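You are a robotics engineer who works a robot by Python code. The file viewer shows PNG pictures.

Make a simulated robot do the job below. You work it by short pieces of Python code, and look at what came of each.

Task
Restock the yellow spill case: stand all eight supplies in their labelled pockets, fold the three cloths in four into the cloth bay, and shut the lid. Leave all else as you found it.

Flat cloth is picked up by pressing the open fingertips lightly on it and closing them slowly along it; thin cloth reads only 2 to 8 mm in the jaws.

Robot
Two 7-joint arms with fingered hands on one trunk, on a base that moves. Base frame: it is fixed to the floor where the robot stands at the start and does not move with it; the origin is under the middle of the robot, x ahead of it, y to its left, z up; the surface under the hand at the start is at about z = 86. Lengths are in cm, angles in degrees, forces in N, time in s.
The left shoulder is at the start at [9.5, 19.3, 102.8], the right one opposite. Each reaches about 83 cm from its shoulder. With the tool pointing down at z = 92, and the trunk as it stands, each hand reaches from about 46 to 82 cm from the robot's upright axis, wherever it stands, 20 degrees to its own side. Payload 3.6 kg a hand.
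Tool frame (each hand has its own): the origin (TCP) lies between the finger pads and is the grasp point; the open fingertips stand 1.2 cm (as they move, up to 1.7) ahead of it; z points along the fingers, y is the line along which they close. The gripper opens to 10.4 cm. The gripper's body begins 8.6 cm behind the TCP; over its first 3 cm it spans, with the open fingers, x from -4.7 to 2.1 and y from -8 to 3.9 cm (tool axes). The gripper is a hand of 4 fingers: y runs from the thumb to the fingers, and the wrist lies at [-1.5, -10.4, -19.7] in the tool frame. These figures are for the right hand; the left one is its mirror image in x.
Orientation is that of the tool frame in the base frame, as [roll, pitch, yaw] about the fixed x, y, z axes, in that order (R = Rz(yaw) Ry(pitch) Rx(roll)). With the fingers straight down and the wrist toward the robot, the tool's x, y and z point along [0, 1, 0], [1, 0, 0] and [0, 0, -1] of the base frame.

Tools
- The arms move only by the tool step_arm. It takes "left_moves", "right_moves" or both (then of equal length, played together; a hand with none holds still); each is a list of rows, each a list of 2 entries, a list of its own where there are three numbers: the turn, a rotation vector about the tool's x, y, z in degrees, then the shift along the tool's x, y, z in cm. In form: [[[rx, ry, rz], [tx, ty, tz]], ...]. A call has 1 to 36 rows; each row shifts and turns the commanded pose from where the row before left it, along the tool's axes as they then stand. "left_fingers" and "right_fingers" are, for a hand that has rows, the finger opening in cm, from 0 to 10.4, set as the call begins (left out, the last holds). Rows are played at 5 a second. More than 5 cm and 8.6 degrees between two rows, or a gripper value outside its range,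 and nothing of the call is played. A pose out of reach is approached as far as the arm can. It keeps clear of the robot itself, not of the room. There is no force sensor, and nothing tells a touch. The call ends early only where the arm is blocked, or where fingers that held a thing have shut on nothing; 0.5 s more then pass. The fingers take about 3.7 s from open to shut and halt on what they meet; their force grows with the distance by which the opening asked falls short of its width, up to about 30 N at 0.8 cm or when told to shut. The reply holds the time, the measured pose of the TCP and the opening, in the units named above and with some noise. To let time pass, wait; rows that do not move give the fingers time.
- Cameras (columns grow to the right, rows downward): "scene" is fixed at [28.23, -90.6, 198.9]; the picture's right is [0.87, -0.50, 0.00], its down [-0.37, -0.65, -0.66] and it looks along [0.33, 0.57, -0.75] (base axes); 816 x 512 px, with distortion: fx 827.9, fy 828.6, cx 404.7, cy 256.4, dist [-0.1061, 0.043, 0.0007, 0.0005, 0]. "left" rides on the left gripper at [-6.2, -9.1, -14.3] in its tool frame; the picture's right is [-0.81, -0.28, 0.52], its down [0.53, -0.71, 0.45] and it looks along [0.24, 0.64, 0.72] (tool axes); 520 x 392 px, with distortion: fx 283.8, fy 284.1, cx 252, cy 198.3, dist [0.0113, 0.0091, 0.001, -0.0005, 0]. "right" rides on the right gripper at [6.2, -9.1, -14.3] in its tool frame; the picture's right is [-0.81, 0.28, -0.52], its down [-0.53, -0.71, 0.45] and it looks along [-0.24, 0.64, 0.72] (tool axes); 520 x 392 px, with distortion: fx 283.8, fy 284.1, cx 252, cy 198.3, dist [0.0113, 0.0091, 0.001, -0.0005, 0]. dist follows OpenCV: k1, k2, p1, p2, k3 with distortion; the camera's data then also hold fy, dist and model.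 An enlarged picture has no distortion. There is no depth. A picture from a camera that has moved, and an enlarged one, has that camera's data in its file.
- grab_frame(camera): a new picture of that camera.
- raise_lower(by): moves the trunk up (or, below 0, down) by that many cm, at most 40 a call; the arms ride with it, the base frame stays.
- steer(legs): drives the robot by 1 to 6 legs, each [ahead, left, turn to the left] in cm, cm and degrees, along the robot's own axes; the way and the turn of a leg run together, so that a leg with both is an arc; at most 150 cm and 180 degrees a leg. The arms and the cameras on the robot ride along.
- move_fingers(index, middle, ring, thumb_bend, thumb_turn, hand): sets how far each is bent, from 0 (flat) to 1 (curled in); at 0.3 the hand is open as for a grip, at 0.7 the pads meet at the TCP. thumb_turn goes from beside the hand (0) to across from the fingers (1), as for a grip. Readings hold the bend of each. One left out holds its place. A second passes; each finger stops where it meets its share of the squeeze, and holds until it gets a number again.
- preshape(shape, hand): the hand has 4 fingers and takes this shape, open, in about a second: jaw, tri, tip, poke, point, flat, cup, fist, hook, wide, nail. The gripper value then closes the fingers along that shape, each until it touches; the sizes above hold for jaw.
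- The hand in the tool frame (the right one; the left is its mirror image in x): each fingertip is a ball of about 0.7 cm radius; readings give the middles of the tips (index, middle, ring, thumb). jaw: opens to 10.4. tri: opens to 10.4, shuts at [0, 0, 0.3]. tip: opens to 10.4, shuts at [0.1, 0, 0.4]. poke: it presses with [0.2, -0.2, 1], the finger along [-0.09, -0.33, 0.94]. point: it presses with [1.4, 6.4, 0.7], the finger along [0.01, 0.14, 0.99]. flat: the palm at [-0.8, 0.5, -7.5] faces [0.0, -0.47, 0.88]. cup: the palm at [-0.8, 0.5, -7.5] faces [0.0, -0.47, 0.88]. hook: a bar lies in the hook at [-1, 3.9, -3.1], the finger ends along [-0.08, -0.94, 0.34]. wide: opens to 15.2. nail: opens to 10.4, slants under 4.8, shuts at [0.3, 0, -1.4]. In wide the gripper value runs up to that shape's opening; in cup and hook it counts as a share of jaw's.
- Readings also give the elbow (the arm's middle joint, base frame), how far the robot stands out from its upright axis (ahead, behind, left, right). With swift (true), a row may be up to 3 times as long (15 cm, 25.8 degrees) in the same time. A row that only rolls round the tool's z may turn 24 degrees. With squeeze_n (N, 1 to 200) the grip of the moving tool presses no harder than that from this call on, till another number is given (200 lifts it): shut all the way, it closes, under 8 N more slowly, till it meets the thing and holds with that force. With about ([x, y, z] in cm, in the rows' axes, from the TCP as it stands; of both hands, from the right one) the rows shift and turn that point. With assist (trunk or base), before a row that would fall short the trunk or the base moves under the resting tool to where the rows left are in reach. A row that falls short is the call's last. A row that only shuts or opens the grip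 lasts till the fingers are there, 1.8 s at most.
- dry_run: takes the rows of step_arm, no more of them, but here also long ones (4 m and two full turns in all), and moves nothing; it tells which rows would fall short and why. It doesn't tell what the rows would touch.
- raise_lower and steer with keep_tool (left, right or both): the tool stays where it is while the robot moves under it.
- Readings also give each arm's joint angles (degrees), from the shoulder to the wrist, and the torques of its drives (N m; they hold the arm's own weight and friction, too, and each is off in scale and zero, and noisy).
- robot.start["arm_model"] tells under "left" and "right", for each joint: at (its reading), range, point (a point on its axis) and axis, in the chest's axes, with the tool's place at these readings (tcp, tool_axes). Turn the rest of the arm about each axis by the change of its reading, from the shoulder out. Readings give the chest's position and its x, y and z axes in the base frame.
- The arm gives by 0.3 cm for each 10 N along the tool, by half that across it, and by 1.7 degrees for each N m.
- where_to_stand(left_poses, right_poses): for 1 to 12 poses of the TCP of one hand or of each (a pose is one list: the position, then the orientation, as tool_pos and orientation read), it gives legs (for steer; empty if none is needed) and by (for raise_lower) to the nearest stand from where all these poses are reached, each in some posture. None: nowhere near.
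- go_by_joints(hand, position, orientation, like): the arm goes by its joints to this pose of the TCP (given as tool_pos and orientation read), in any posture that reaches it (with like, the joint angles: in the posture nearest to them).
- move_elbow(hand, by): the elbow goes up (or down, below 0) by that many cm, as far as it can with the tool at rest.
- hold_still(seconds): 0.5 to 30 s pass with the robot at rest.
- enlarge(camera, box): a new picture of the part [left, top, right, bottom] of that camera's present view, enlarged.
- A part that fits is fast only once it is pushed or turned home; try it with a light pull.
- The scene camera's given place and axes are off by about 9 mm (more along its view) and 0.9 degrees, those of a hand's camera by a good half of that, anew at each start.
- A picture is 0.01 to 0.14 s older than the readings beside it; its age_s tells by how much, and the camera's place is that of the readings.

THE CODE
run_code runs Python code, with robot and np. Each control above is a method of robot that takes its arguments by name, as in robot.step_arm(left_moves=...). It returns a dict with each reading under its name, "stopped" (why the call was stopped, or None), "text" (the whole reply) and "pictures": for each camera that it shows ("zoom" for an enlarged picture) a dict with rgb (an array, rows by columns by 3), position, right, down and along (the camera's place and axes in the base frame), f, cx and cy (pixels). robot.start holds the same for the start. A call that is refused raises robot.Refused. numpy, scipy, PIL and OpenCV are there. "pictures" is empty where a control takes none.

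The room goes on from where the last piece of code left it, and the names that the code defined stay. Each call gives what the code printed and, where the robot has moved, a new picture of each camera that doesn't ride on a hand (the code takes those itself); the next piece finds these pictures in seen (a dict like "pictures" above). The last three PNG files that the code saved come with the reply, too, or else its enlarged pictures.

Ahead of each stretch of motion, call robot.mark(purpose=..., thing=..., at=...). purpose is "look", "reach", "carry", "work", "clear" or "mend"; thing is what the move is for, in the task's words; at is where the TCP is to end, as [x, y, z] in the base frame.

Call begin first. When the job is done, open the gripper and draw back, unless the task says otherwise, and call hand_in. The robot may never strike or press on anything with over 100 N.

Request:
begin()

```text
The code runs in /workdir/runs/start0.
time: 0.0
left_tool_pos: [46.04, 1.93, 120.78]
left_orientation: [-180.0, 0.1, 90.1]
left_grip_width: 10.36
left_shape: jaw
left_bend: [0.3, 0.3, 0.3, 0.3, 0.97]
left_fingertips: [[-0.6, 5.79, 0.35], [1.04, 5.89, 0.42], [2.79, 6.02, 0.05], [0.0, -5.96, 0.27]]
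left_joint angles: [165.2, 17.7, -65.4, 84.1, 89.1, -115.2, 66.7]
left_joint torques: [11.19, 1.87, 3.85, -1.52, -0.48, 0.28, -0.23]
left_elbow: [32.5, 26.2, 122.9]
right_tool_pos: [39.32, -37.14, 118.26]
right_orientation: [180.0, 0.0, 90.0]
right_grip_width: 10.36
right_shape: jaw
right_bend: [0.3, 0.3, 0.3, 0.3, 0.97]
right_fingertips: [[0.63, 5.79, 0.26], [-1.1, 5.92, 0.44], [-2.78, 5.94, 0.01], [0.02, -5.88, 0.22]]
right_joint angles: [51.5, 119.8, 29.1, 95.8, -62.3, 91.0, -160.8]
right_joint torques: [3.84, 9.47, 4.64, -3.64, -0.22, -0.7, 0.03]
right_elbow: [7.6, -45.6, 119.7]
trunk travel left (down, up): [-25.6, 28.0]
robot x, y, heading: [-0.02, 0.06, -0.1]
stands out: [54.0, 29.0, 34.0, 53.0]
chest position: [7.87, -0.0, 104.02]
chest axes: [[0.8043, 0.0, -0.5942], [0.0, 1.0, 0.0], [0.5942, 0.0, 0.8043]]
at 0 s; pictures: scene
```

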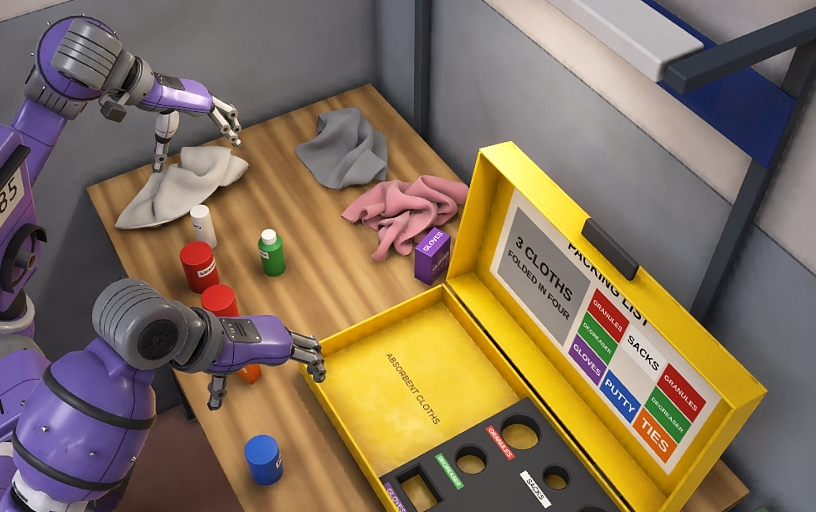

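```python
from PIL import Image
import json
print(robot.start.keys())
for k,v in robot.start.items():
    if k not in('pictures','text'): print(k,v)
def save(p,name,scale=1):
    im=Image.fromarray(p['rgb'])
    if scale!=1: im=im.resize((int(im.width*scale),int(im.height*scale)),Image.LANCZOS)
    im.save(name)
P0={}
for c in ['scene','left','right']:
    r=robot.grab_frame(camera=c)
    P0[c]=r['pictures'][c]
    print({k:v for k,v in P0[c].items() if k!='rgb'})
    save(P0[c],c+'.png',2)
```

```text
dict_keys(['stopped', 'text', 'time', 'left_tool_pos', 'left_orientation', 'left_grip_width', 'left_shape', 'left_bend', 'left_fingertips', 'left_joint angles', 'left_joint torques', 'left_elbow', 'right_tool_pos', 'right_orientation', 'right_grip_width', 'right_shape', 'right_bend', 'right_fingertips', 'right_joint angles', 'right_joint torques', 'right_elbow', 'trunk travel left (down, up)', 'robot x, y, heading', 'stands out', 'chest position', 'chest axes', 'pictures', 'arm_model'])
stopped None
time 0.0
left_tool_pos [46.04, 1.93, 120.78]
left_orientation [-180.0, 0.1, 90.1]
left_grip_width 10.36
left_shape jaw
left_bend [0.3, 0.3, 0.3, 0.3, 0.97]
left_fingertips [[-0.6, 5.79, 0.35], [1.04, 5.89, 0.42], [2.79, 6.02, 0.05], [0.0, -5.96, 0.27]]
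left_joint angles [165.2, 17.7, -65.4, 84.1, 89.1, -115.2, 66.7]
left_joint torques [11.19, 1.87, 3.85, -1.52, -0.48, 0.28, -0.23]
left_elbow [32.5, 26.2, 122.9]
right_tool_pos [39.32, -37.14, 118.26]
right_orientation [180.0, 0.0, 90.0]
right_grip_width 10.36
right_shape jaw
right_bend [0.3, 0.3, 0.3, 0.3, 0.97]
right_fingertips [[0.63, 5.79, 0.26], [-1.1, 5.92, 0.44], [-2.78, 5.94, 0.01], [0.02, -5.88, 0.22]]
right_joint angles [51.5, 119.8, 29.1, 95.8, -62.3, 91.0, -160.8]
right_joint torques [3.84, 9.47, 4.64, -3.64, -0.22, -0.7, 0.03]
right_elbow [7.6, -45.6, 119.7]
trunk travel left (down, up) [-25.6, 28.0]
robot x, y, heading [-0.02, 0.06, -0.1]
stands out [54.0, 29.0, 34.0, 53.0]
chest position [7.87, -0.0, 104.02]
chest axes [[0.8043, 0.0, -0.5942], [0.0, 1.0, 0.0], [0.5942, 0.0, 0.8043]]
arm_model {'left': {'at': [165.23, 17.67, -65.39, 84.06, 89.1, -115.18, 66.66], 'range': [[-66.0, 170.0], [-23.0, 147.0], [-147.0, 147.0], [2.0, 144.0], [-164.0, 164.0], [-115.0, 115.0], [-172.0, 172.0]], 'point': [[2.0, 12.46, 0.0], [2.0, 19.26, 0.0], [4.27, 22.1, 8.62], [8.61, 26.21, 29.83], [6.6, 19.7, 36.69], [0.61, 3.44, 45.82], [5.88, 3.44, 44.26]], 'axis': [[0.0, -1.0, 0.0], [-0.967, 0.0, 0.2549], [-0.2428, -0.3036, -0.9213], [0.9113, -0.3968, -0.1094], [0.3055, 0.8302, -0.4664], [-0.2615, -0.3978, -0.8794], [-0.9586, 0.0002, 0.2849]], 'slides': [False, False, False, False, False, False, False], 'tcp': [20.73, 1.93, 36.16], 'tool_axes': [[-0.0003, 1.0, -0.0018], [0.8044, 0.0013, 0.5941], [0.5941, -0.0013, -0.8044]]}, 'right': {'at': [51.47, 119.8, 29.06, 95.81, -62.3, 90.99, -160.85], 'range': [[-66.0, 170.0], [-23.0, 147.0], [-147.0, 147.0], [2.0, 144.0], [-164.0, 164.0], [-115.0, 115.0], [-172.0, 172.0]], 'point': [[2.0, -12.46, 0.0], [2.0, -19.26, 0.0], [-1.64, -27.38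, 2.9], [-9.51, -45.63, 12.42], [-8.24, -45.05, 21.98], [-3.29, -38.63, 39.81], [1.99, -38.63, 38.24]], 'axis': [[0.0, -1.0, 0.0], [-0.6229, 0.0, -0.7823], [-0.3888, -0.8678, 0.3096], [-0.896, 0.4344, 0.0924], [0.2529, 0.328, 0.9102], [-0.0933, 0.9447, -0.3145], [0.9585, -0.0003, -0.2852]], 'slides': [False, False, False, False, False, False, False], 'tcp': [16.83, -37.14, 30.14], 'tool_axes': [[0.0003, 1.0, -0.0001], [0.8046, -0.0002, 0.5938], [0.5938, -0.0002, -0.8046]]}}
{'position': array([ 28.23, -90.6 , 198.9 ]), 'right': array([ 0.8683, -0.496 ,  0.    ]), 'down': array([-0.3716, -0.6506, -0.6622]), 'along': array([ 0.3285,  0.575 , -0.7493]), 'f': 827.9, 'cx': 404.7, 'cy': 256.4, 'fy': 828.6, 'dist': array([-0.1061,  0.043 ,  0.0007,  0.0005,  0.    ]), 'model': 'radial', 'age_s': 0.114}
{'position': array([ 36.96,  -4.42, 135.19]), 'right': array([-0.2742, -0.8115, -0.516 ]), 'down': array([-0.7138,  0.5313, -0.4563]), 'along': array([ 0.6445,  0.2432, -0.7249]), 'f': 283.8, 'cx': 252.0, 'cy': 198.3, 'fy': 284.1, 'dist': array([ 0.0113,  0.0091,  0.001 , -0.0005,  0.    ]), 'model': 'radial', 'age_s': 0.114}
{'position': array([ 30.18, -30.91, 132.55]), 'right': array([ 0.2749, -0.8102,  0.5177]), 'down': array([-0.7137, -0.5327, -0.4548]), 'along': array([ 0.6442, -0.2444, -0.7248]), 'f': 283.8, 'cx': 252.0, 'cy': 198.3, 'fy': 284.1, 'dist': array([ 0.0113,  0.0091,  0.001 , -0.0005,  0.    ]), 'model': 'radial', 'age_s': 0.109}
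at 0 s; pictures: scene.png, left.png, right.png
```

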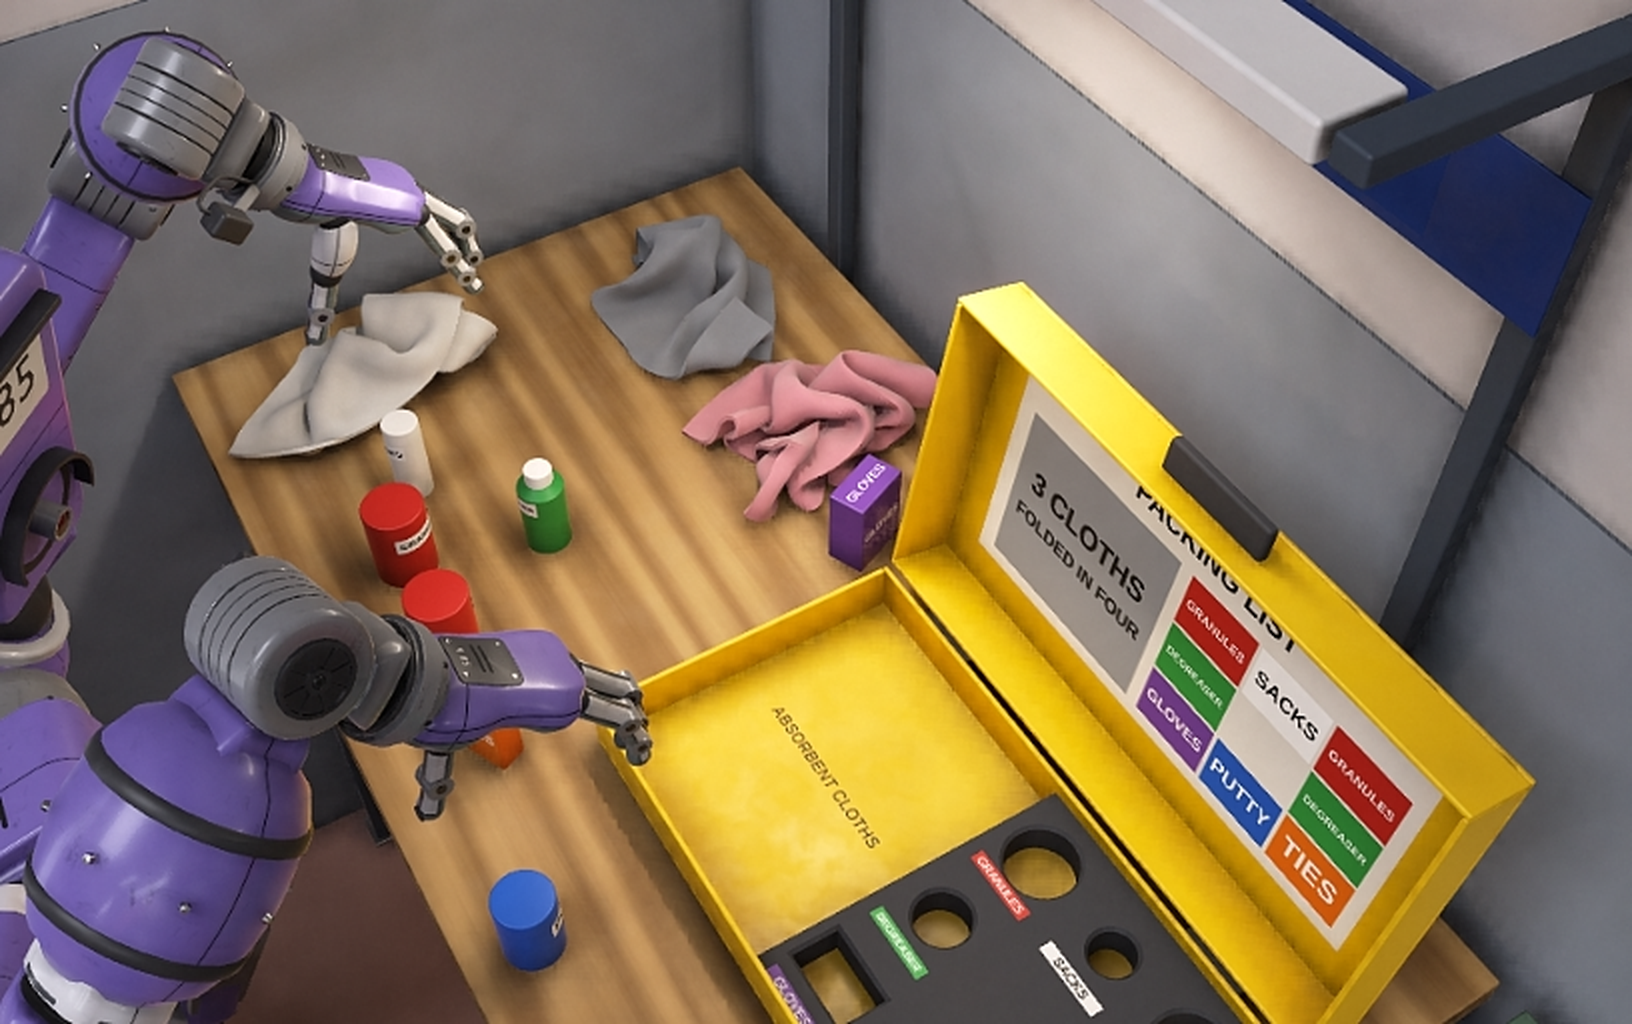

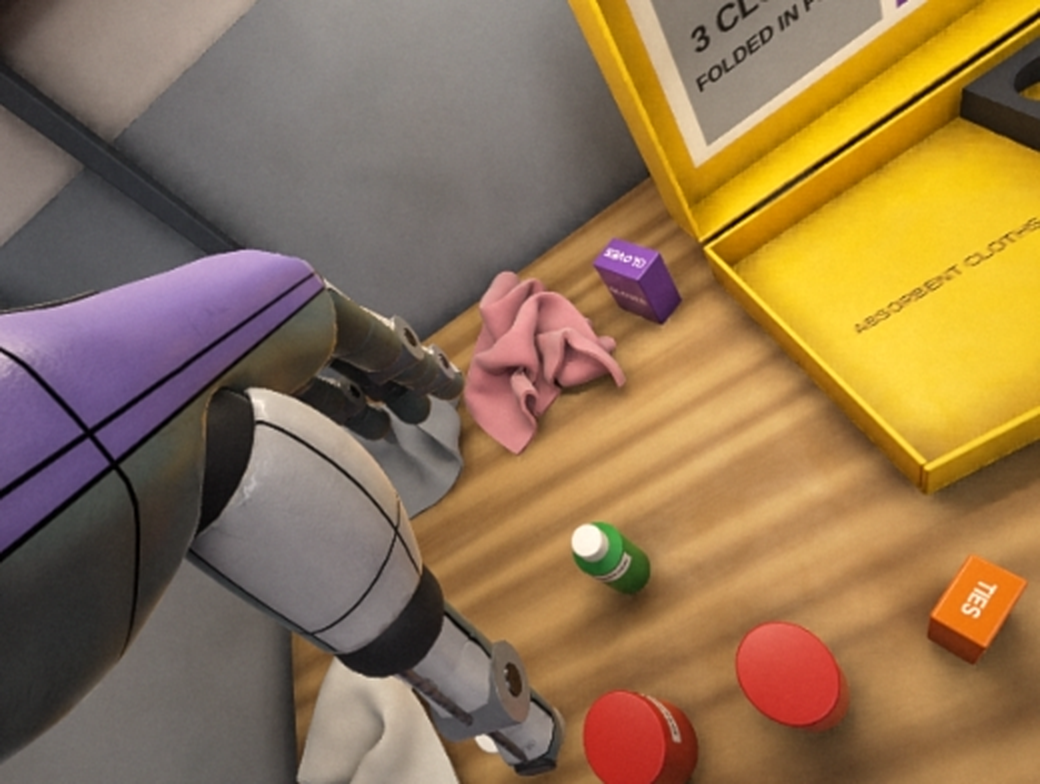

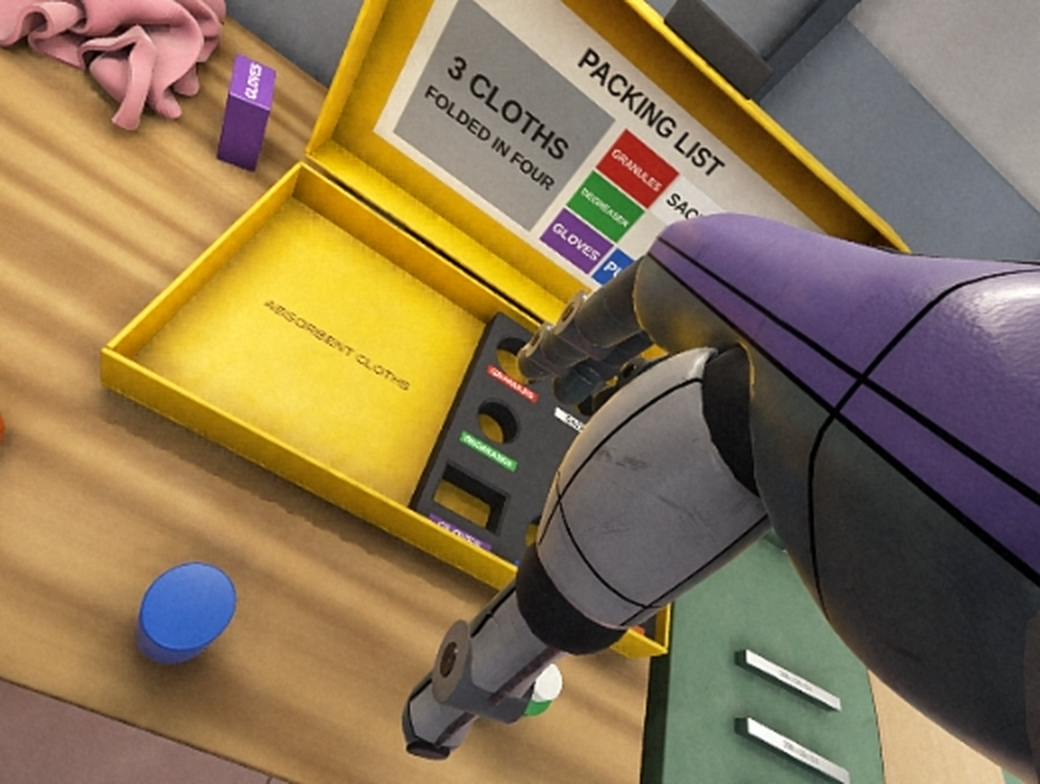

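```python
import cv2
from scipy.spatial.transform import Rotation as Rot
def ray(p,u,v):
    K=np.array([[p['f'],0,p['cx']],[0,p.get('fy',p['f']),p['cy']],[0,0,1.]])
    d=p.get('dist',None)
    if d is None: d=np.zeros(5)
    xy=cv2.undistortPoints(np.array([[[u,v]]],float),K,np.array(d,float))[0,0]
    r=np.array(p['right'])*xy[0]+np.array(p['down'])*xy[1]+np.array(p['along'])
    return np.array(p['position'],float),r/np.linalg.norm(r)
def onz(p,u,v,z):
    o,d=ray(p,u,v); return o+d*(z-o[2])/d[2]
def proj(p,X):
    X=np.atleast_2d(np.array(X,float))-p['position']
    c=np.stack([X@p['right'],X@p['down'],X@p['along']],1)
    K=np.array([[p['f'],0,p['cx']],[0,p.get('fy',p['f']),p['cy']],[0,0,1.]])
    d=p.get('dist',None)
    if d is None: d=np.zeros(5)
    return cv2.projectPoints(c,np.zeros(3),np.zeros(3),K,np.array(d,float))[0][:,0]
def tri(obs):
    A=np.zeros((3,3));b=np.zeros(3);rs=[]
    for p,u,v in obs:
        o,d=ray(p,u,v);M=np.eye(3)-np.outer(d,d);A+=M;b+=M@o;rs.append((o,M))
    X=np.linalg.solve(A,b)
    return X,[float(np.linalg.norm(M@(X-o))) for o,M in rs]
np.set_printoptions(precision=2,suppress=True)
def zoom(cam,box,name=None):
    r=robot.enlarge(camera=cam,box=box); p=r['pictures']['zoom']
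    if name: save(p,name)
    return p
Z1=zoom('scene',[80,70,480,320],'z1.png')
print({k:v for k,v in Z1.items() if k!='rgb'},Z1['rgb'].shape)
Z2=zoom('scene',[290,270,680,512],'z2.png')
Z3=zoom('right',[180,130,440,392],'z3.png')
S,L,R_=P0['scene'],P0['left'],P0['right']
print('case FL top',tri([(L,924/2,466/2),(R_,104/2,348/2)]))
print('case FL bottom',tri([(L,927/2,492/2),(R_,102/2,385/2)]))
print('case BL top',tri([(S,888/2,567/2),(L,703/2,246/2),(R_,302/2,163/2)]))
print('blue top',tri([(S,523/2,901/2),(R_,188/2,605/2)]))
print('green top',tri([(S,537/2,468/2),(L,588/2,541/2)]))
print('red1 top',tri([(S,392/2,506/2),(L,624/2,740/2)]))
print('red2 top',tri([(S,437/2,594/2),(L,788/2,674/2)]))
```

```text
{'position': array([ 28.23, -90.6 , 198.9 ]), 'right': array([ 0.87, -0.5 ,  0.  ]), 'down': array([-0.37, -0.65, -0.66]), 'along': array([ 0.33,  0.57, -0.75]), 'f': 1656.4, 'cx': 664.2, 'cy': 380.9, 'age_s': 0.114} (510, 816, 3)
case FL top (array([ 51.14, -15.82,  89.53]), [0.10149035199697612, 0.10149035199697128])
case FL bottom (array([ 50.9 , -15.95,  84.47]), [0.05017939216867654, 0.050179392168665383])
case BL top (array([ 79.37, -15.27,  89.81]), [0.5184572549622349, 0.4105855288890391, 0.413147628430884])
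blue top (array([ 38.54, -30.54,  91.66]), [0.2540937151701472, 0.2540937151701347])
green top (array([56.67,  7.61, 92.43]), [0.010660562160872016, 0.010660562160873882])
red1 top (array([43.73, 11.32, 90.72]), [0.3837469681107657, 0.38374696811077075])
red2 top (array([43.33, -0.91, 91.8 ]), [0.48055978572686087, 0.4805597857268695])
at 0 s; pictures: z1.png, z2.png, z3.png
```

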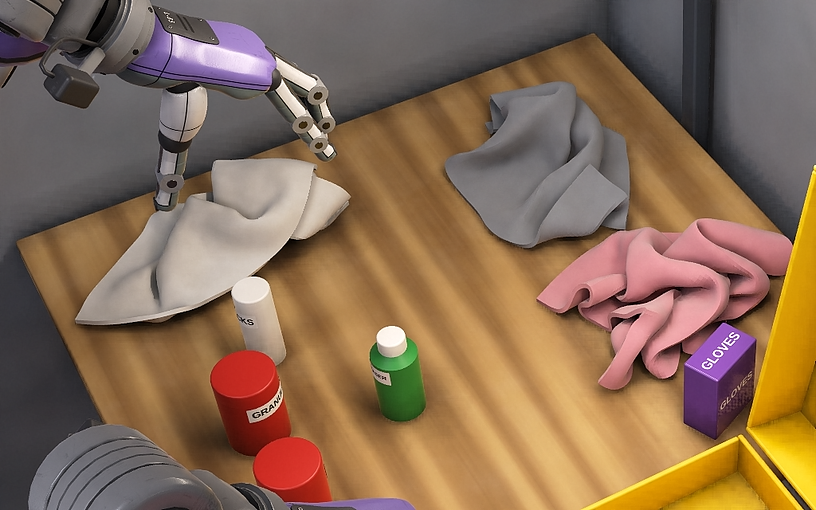

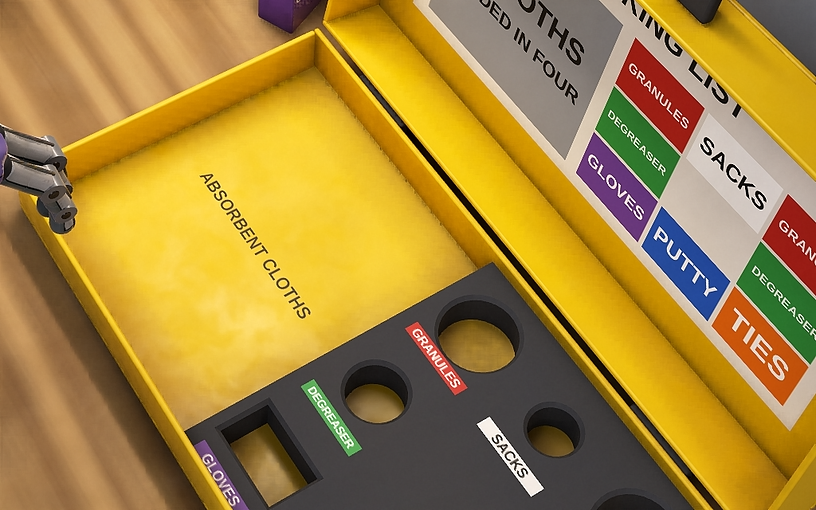

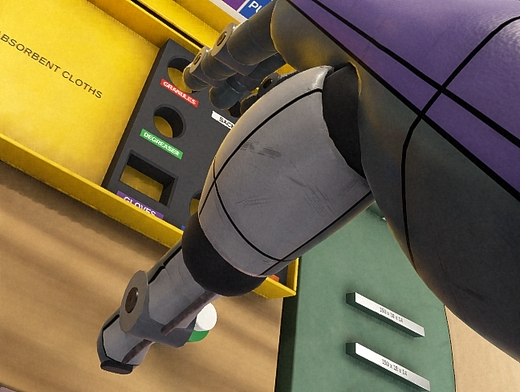

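```python
ZL1=zoom('left',[270,240,520,392],'z1.png')
ZL2=zoom('left',[220,90,380,240],'z2.png')
ZR1=zoom('right',[0,0,200,150],'z3.png')
for p in (ZL1,ZL2,ZR1): print(p['rgb'].shape,p['f'],p['cx'],p['cy'])
```

```text
(392, 520, 3) 600.2 -38.1 -31.6
(392, 520, 3) 742.0 134.7 282.6
(392, 520, 3) 745.3 653.4 516.8
at 0 s; pictures: z1.png, z2.png, z3.png
```

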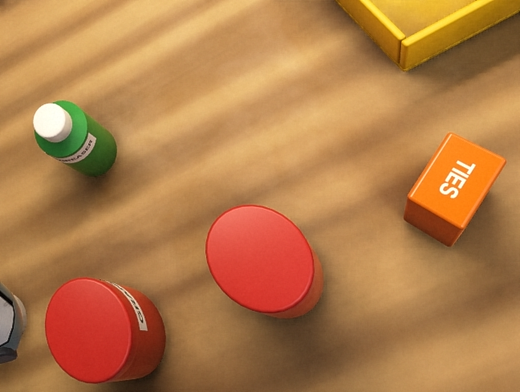

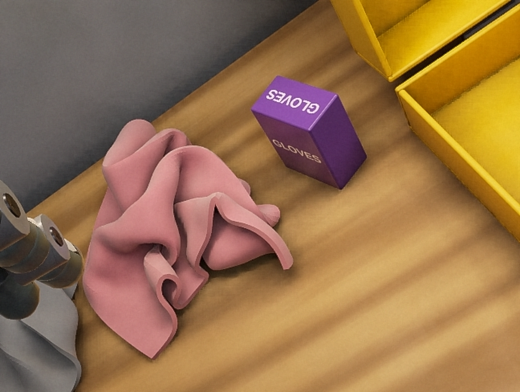

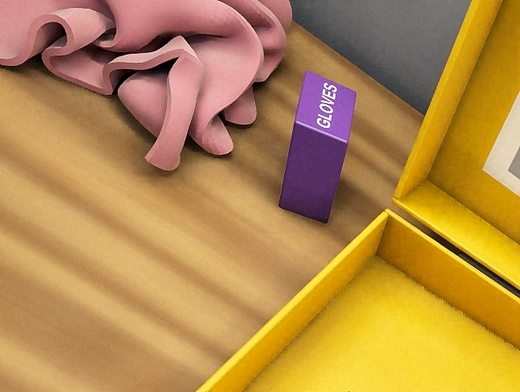

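```python
def zoom_at(cam,p,X,half):
    u,v=proj(p,X)[0]
    H,W=p['rgb'].shape[:2]
    hv=half*H/W
    b=[max(0,u-half),max(0,v-hv),min(W,u+half),min(H,v+hv)]
    return zoom(cam,[int(round(x)) for x in b])
G=np.array([80,-6,89])
print(tri([(Z1,724,323),(ZL2,277,75),(ZR1,305,70)]))
a=zoom('scene',[380,210,516,295]);save(a,'z1.png')
b=zoom('left',[285,105,372,170]);save(b,'z2.png',2)
c=zoom('right',[90,20,177,95]);save(c,'z3.png',2)
ZG=(a,b,c)
```

```text
(array([81.22, -7.46, 95.56]), [0.5308635323324842, 0.6681005551197025, 1.0017864949816653])
at 0 s; pictures: z1.png, z2.png, z3.png
```

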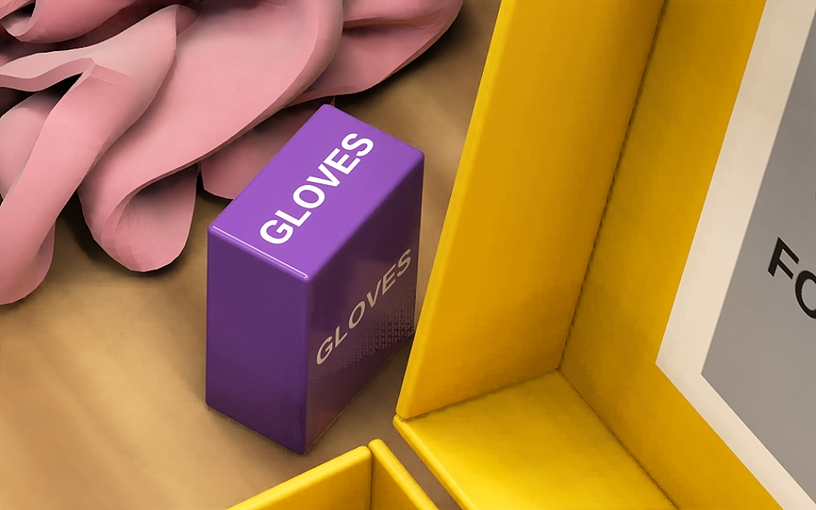

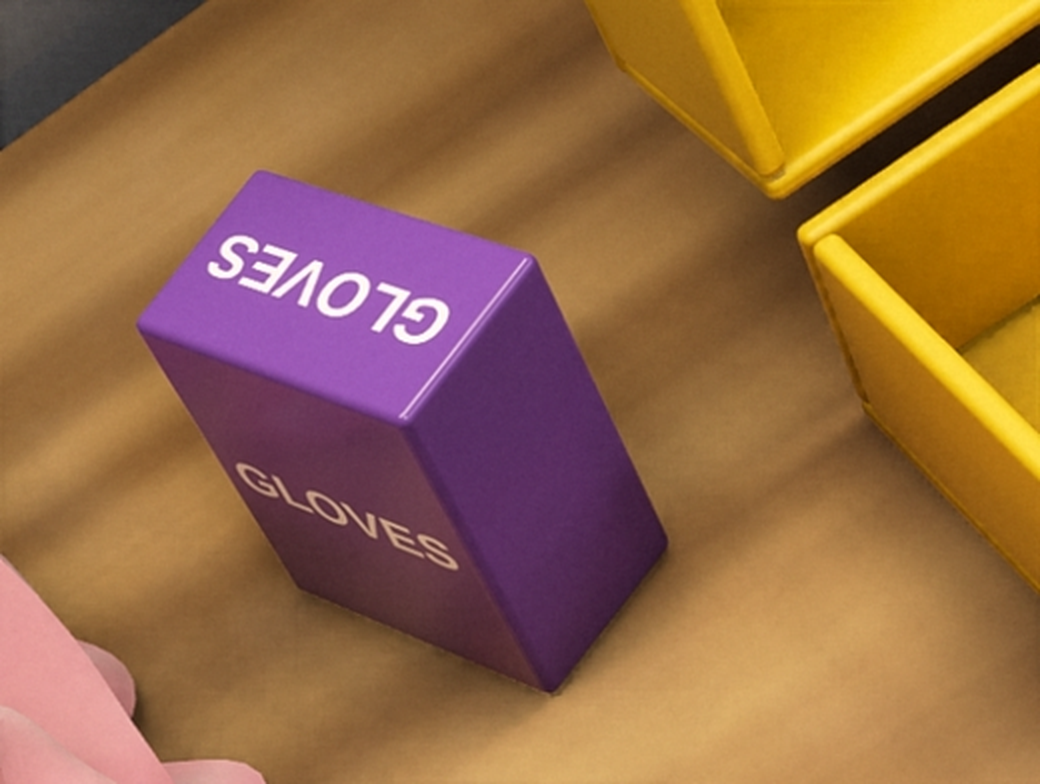

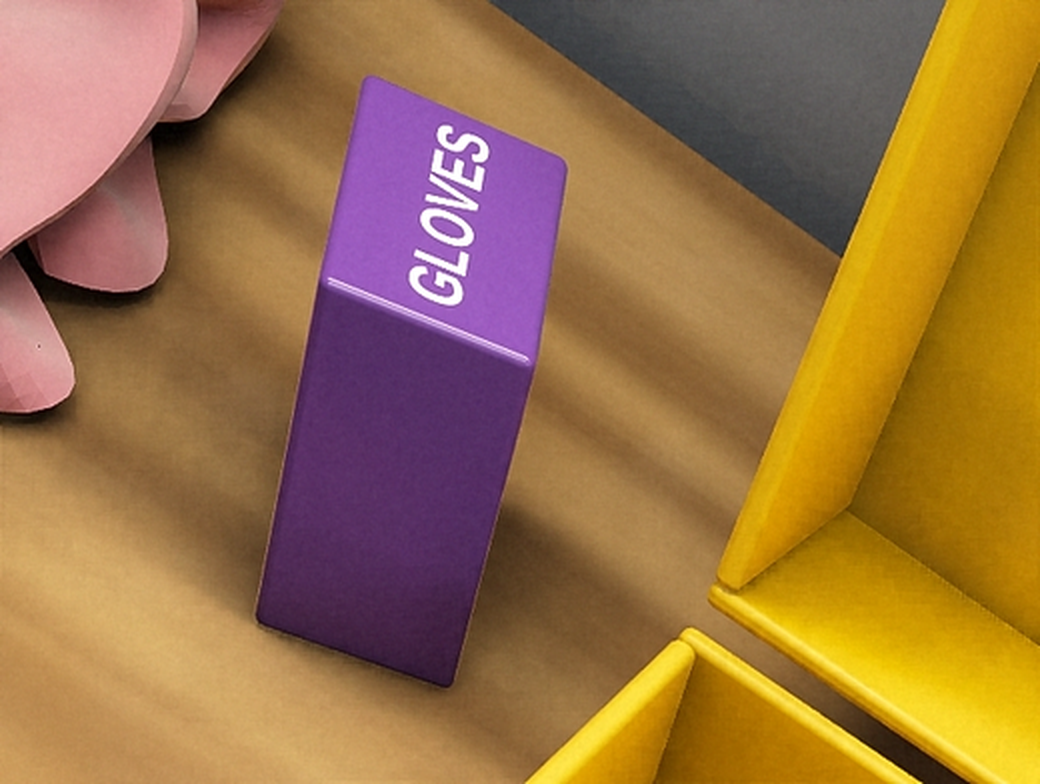

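```python
a=zoom('scene',[365,335,501,440]);save(a,'z1.png')
b=zoom('left',[410,80,520,260]);save(b,'z2.png',2)
c=zoom('right',[40,130,220,230]);save(c,'z3.png',2)
ZH=(a,b,c)
```

```text
at 0 s; pictures: z1.png, z2.png, z3.png
```

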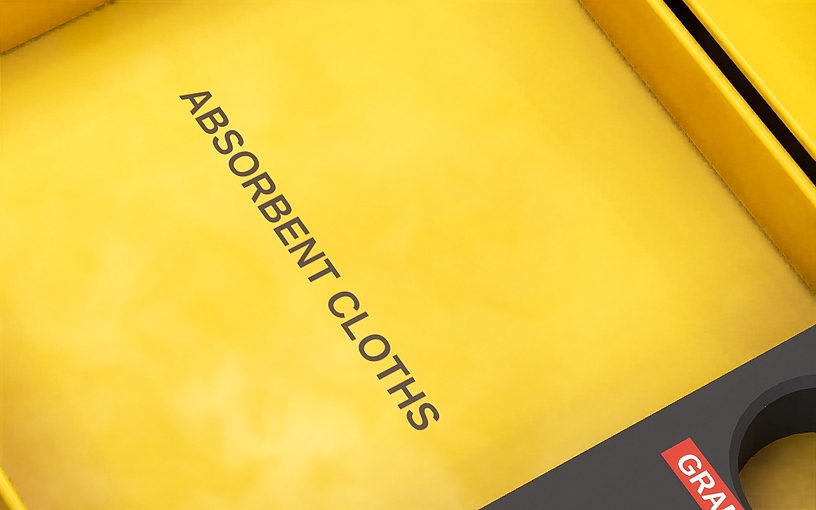

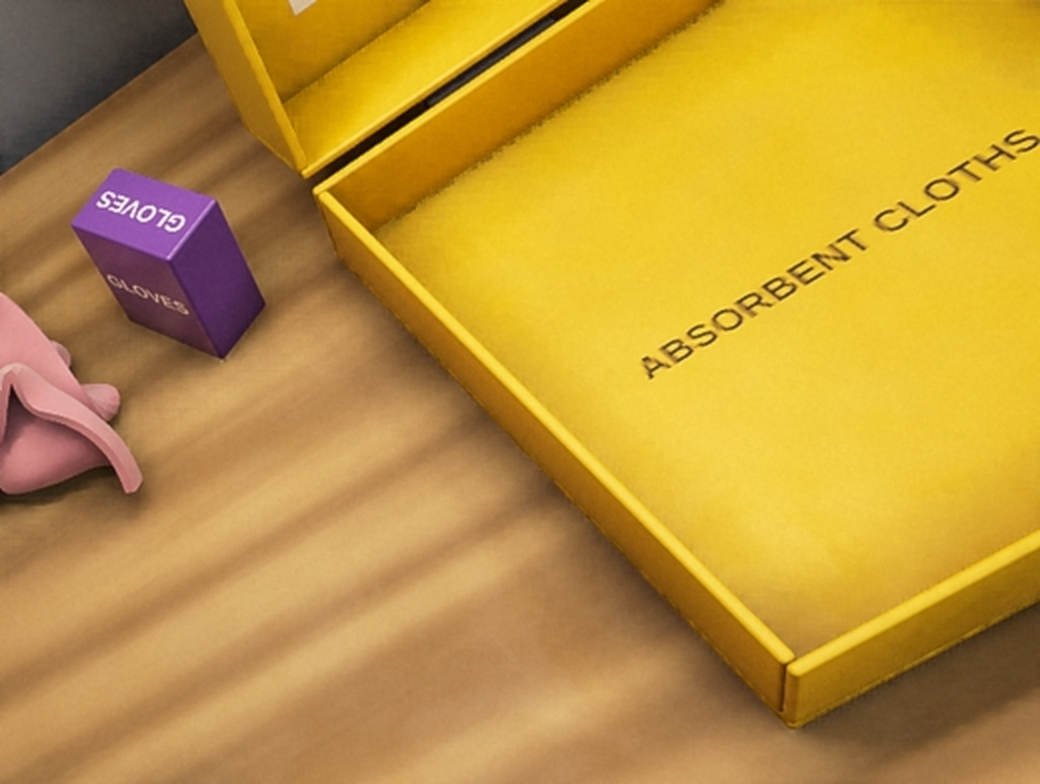

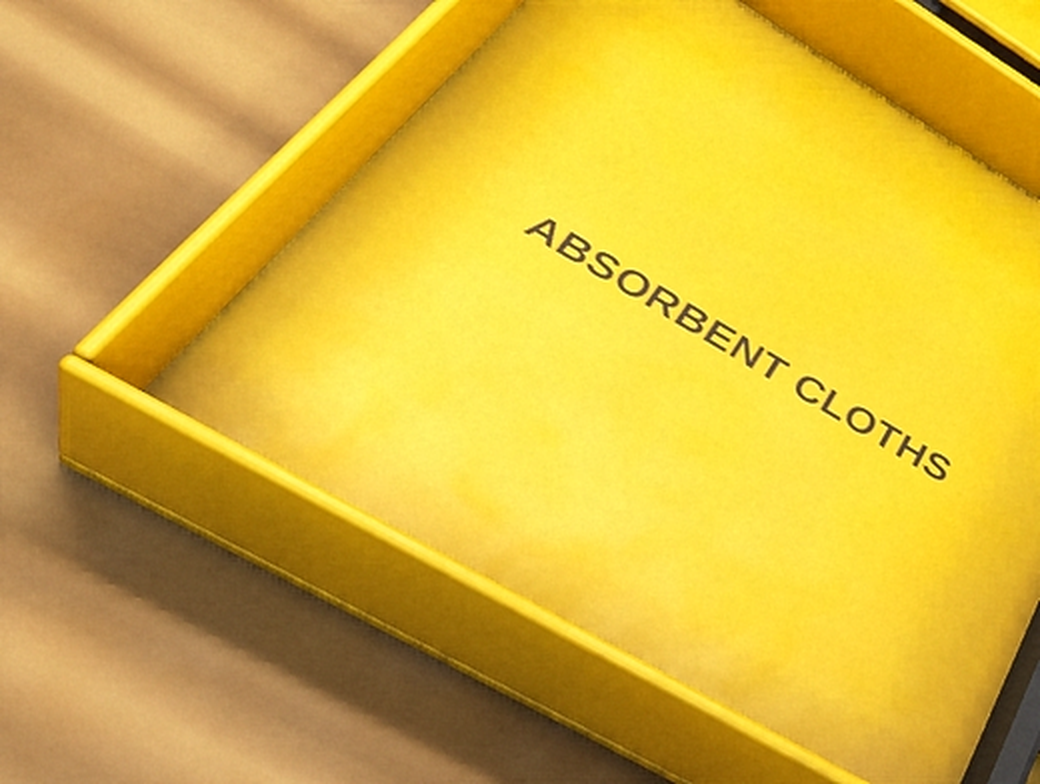

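```python
a=zoom('scene',[470,170,740,480]);save(a,'z1.png',2)
b=zoom('left',[300,0,470,130]);save(b,'z2.png',2)
c=zoom('right',[180,0,370,150]);save(c,'z3.png',2)
ZI=(a,b,c)
```

```text
at 0 s; pictures: z1.png, z2.png, z3.png
```

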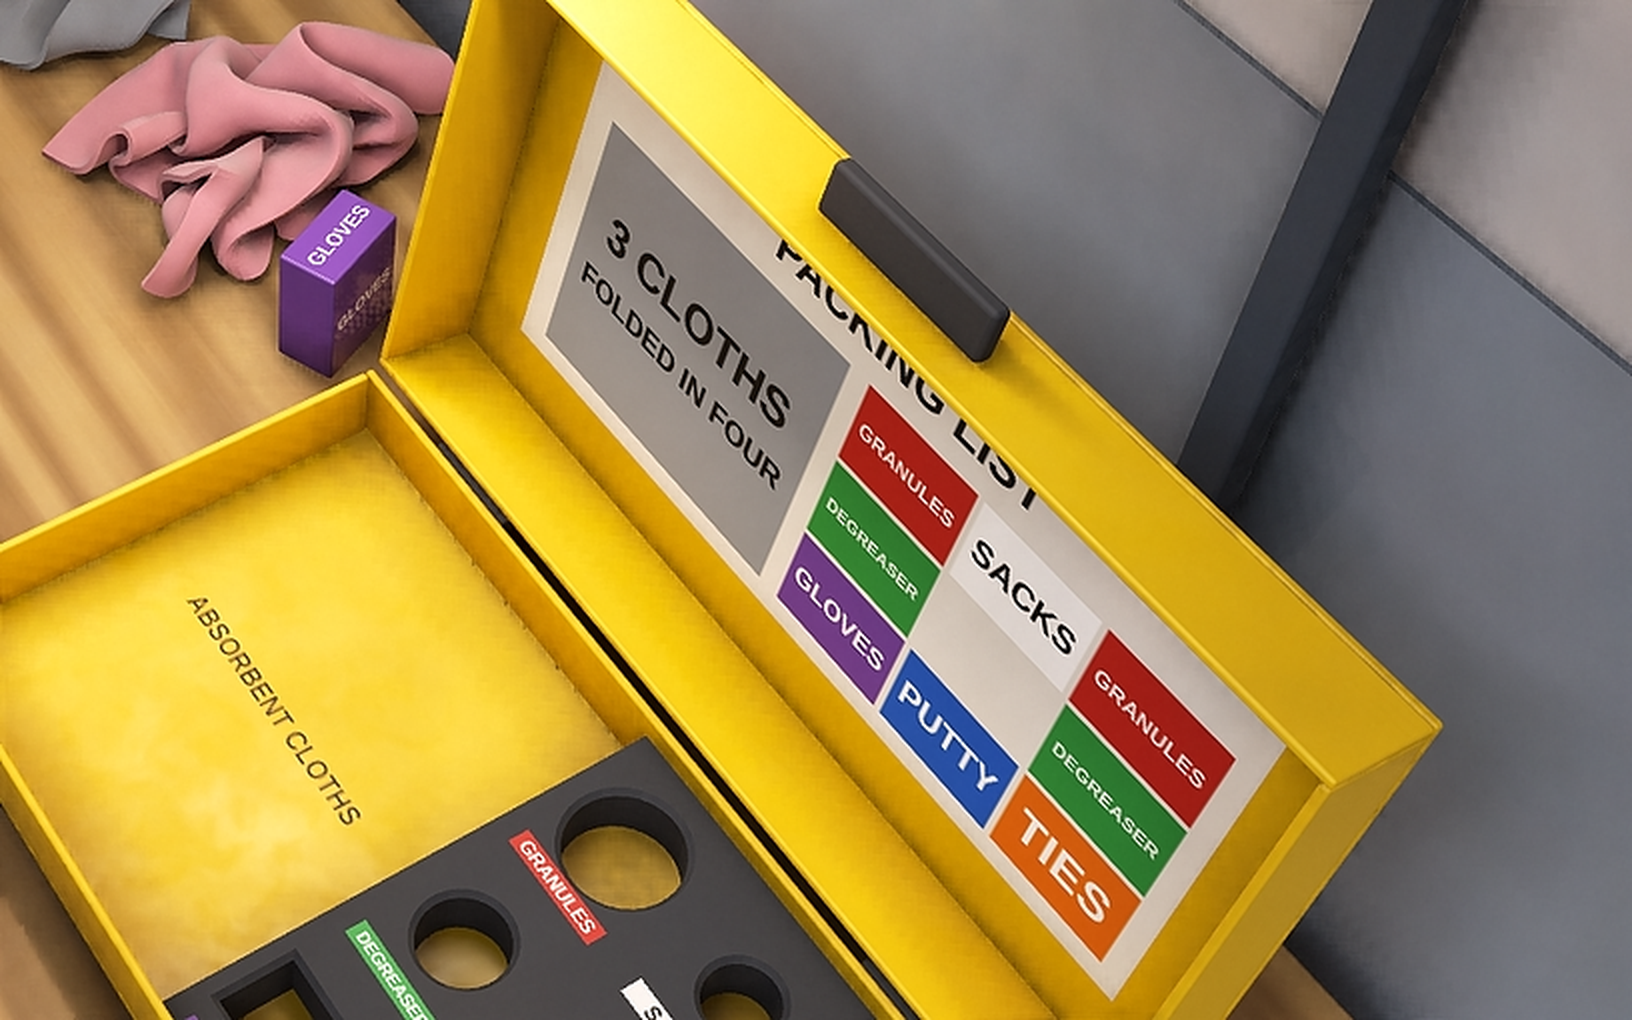

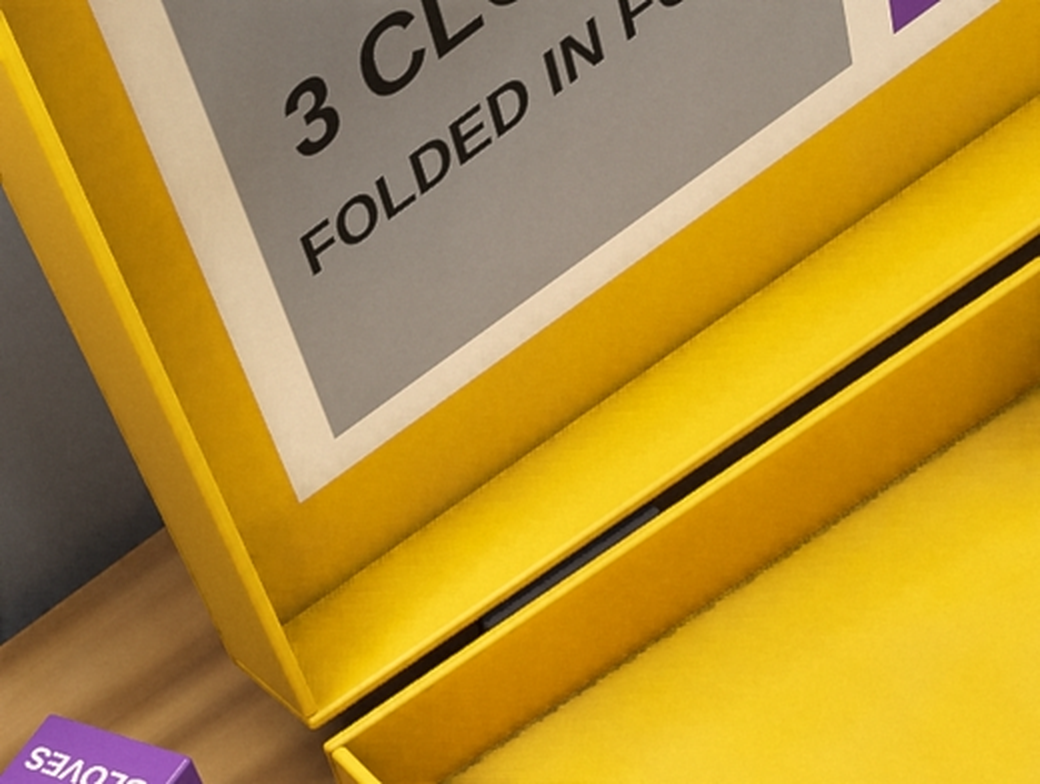

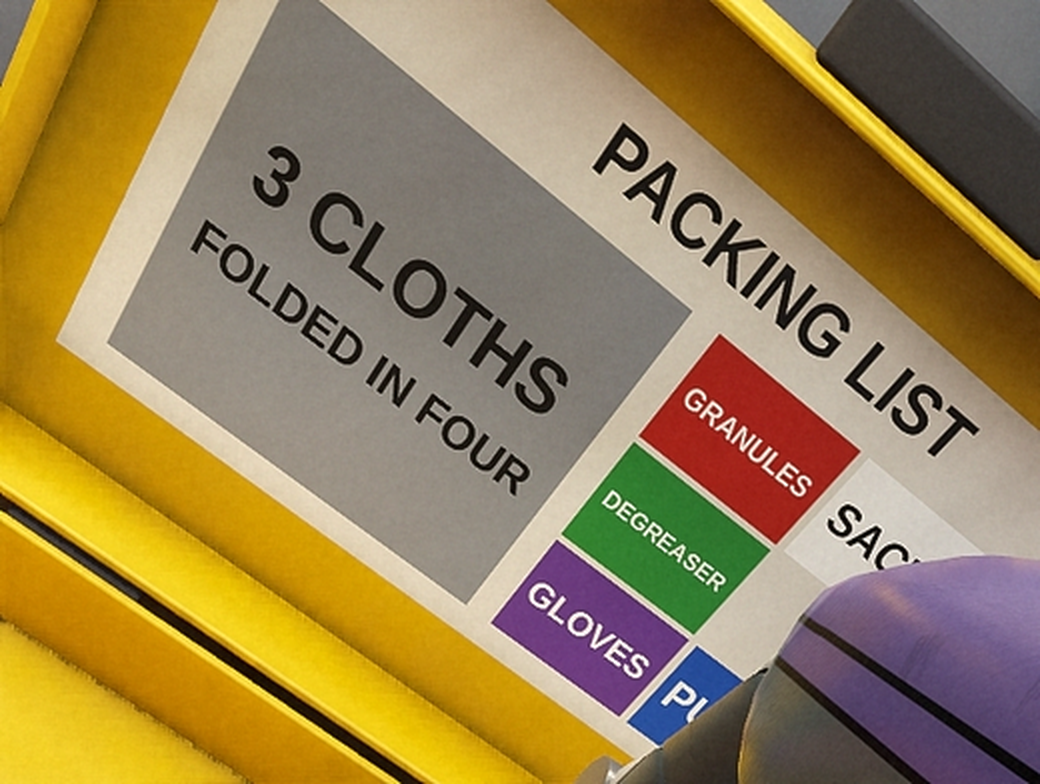

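```python
def toolT(r,h):
    return np.array(r[h+'_tool_pos'],float),Rot.from_euler('xyz',r[h+'_orientation'],degrees=True).as_matrix()
def tips(r,h):
    p,Rm=toolT(r,h); return p+np.array(r[h+'_fingertips'])@Rm.T
st=robot.start
def mark_img(p,pts,name,scale=1,rad=None,col=(0,255,0)):
    im=np.array(Image.fromarray(p['rgb']).resize((int(p['rgb'].shape[1]*scale),int(p['rgb'].shape[0]*scale)),Image.LANCZOS))
    for X in np.atleast_2d(pts):
        dep=(X-p['position'])@p['along']
        if dep<1: continue
        u,v=(proj(p,X)[0]+0.5)*scale-0.5
        if abs(u)>1e4 or abs(v)>1e4: continue
        cv2.circle(im,(int(round(u)),int(round(v))),2,col,-1)
        if rad: cv2.circle(im,(int(round(u)),int(round(v))),int(rad*p['f']/dep*scale),col,1)
    Image.fromarray(im).save(name)
a=zoom('scene',[130,95,266,180]);mark_img(a,tips(st,'left'),'z1.png',1.5,0.7)
b=zoom('scene',[195,330,340,420]);mark_img(b,tips(st,'right'),'z2.png',1.5,0.7)
mark_img(R_,tips(st,'right'),'z3.png',2,0.7)
ZT=(a,b)
```

```text
at 0 s; pictures: z1.png, z2.png, z3.png
```

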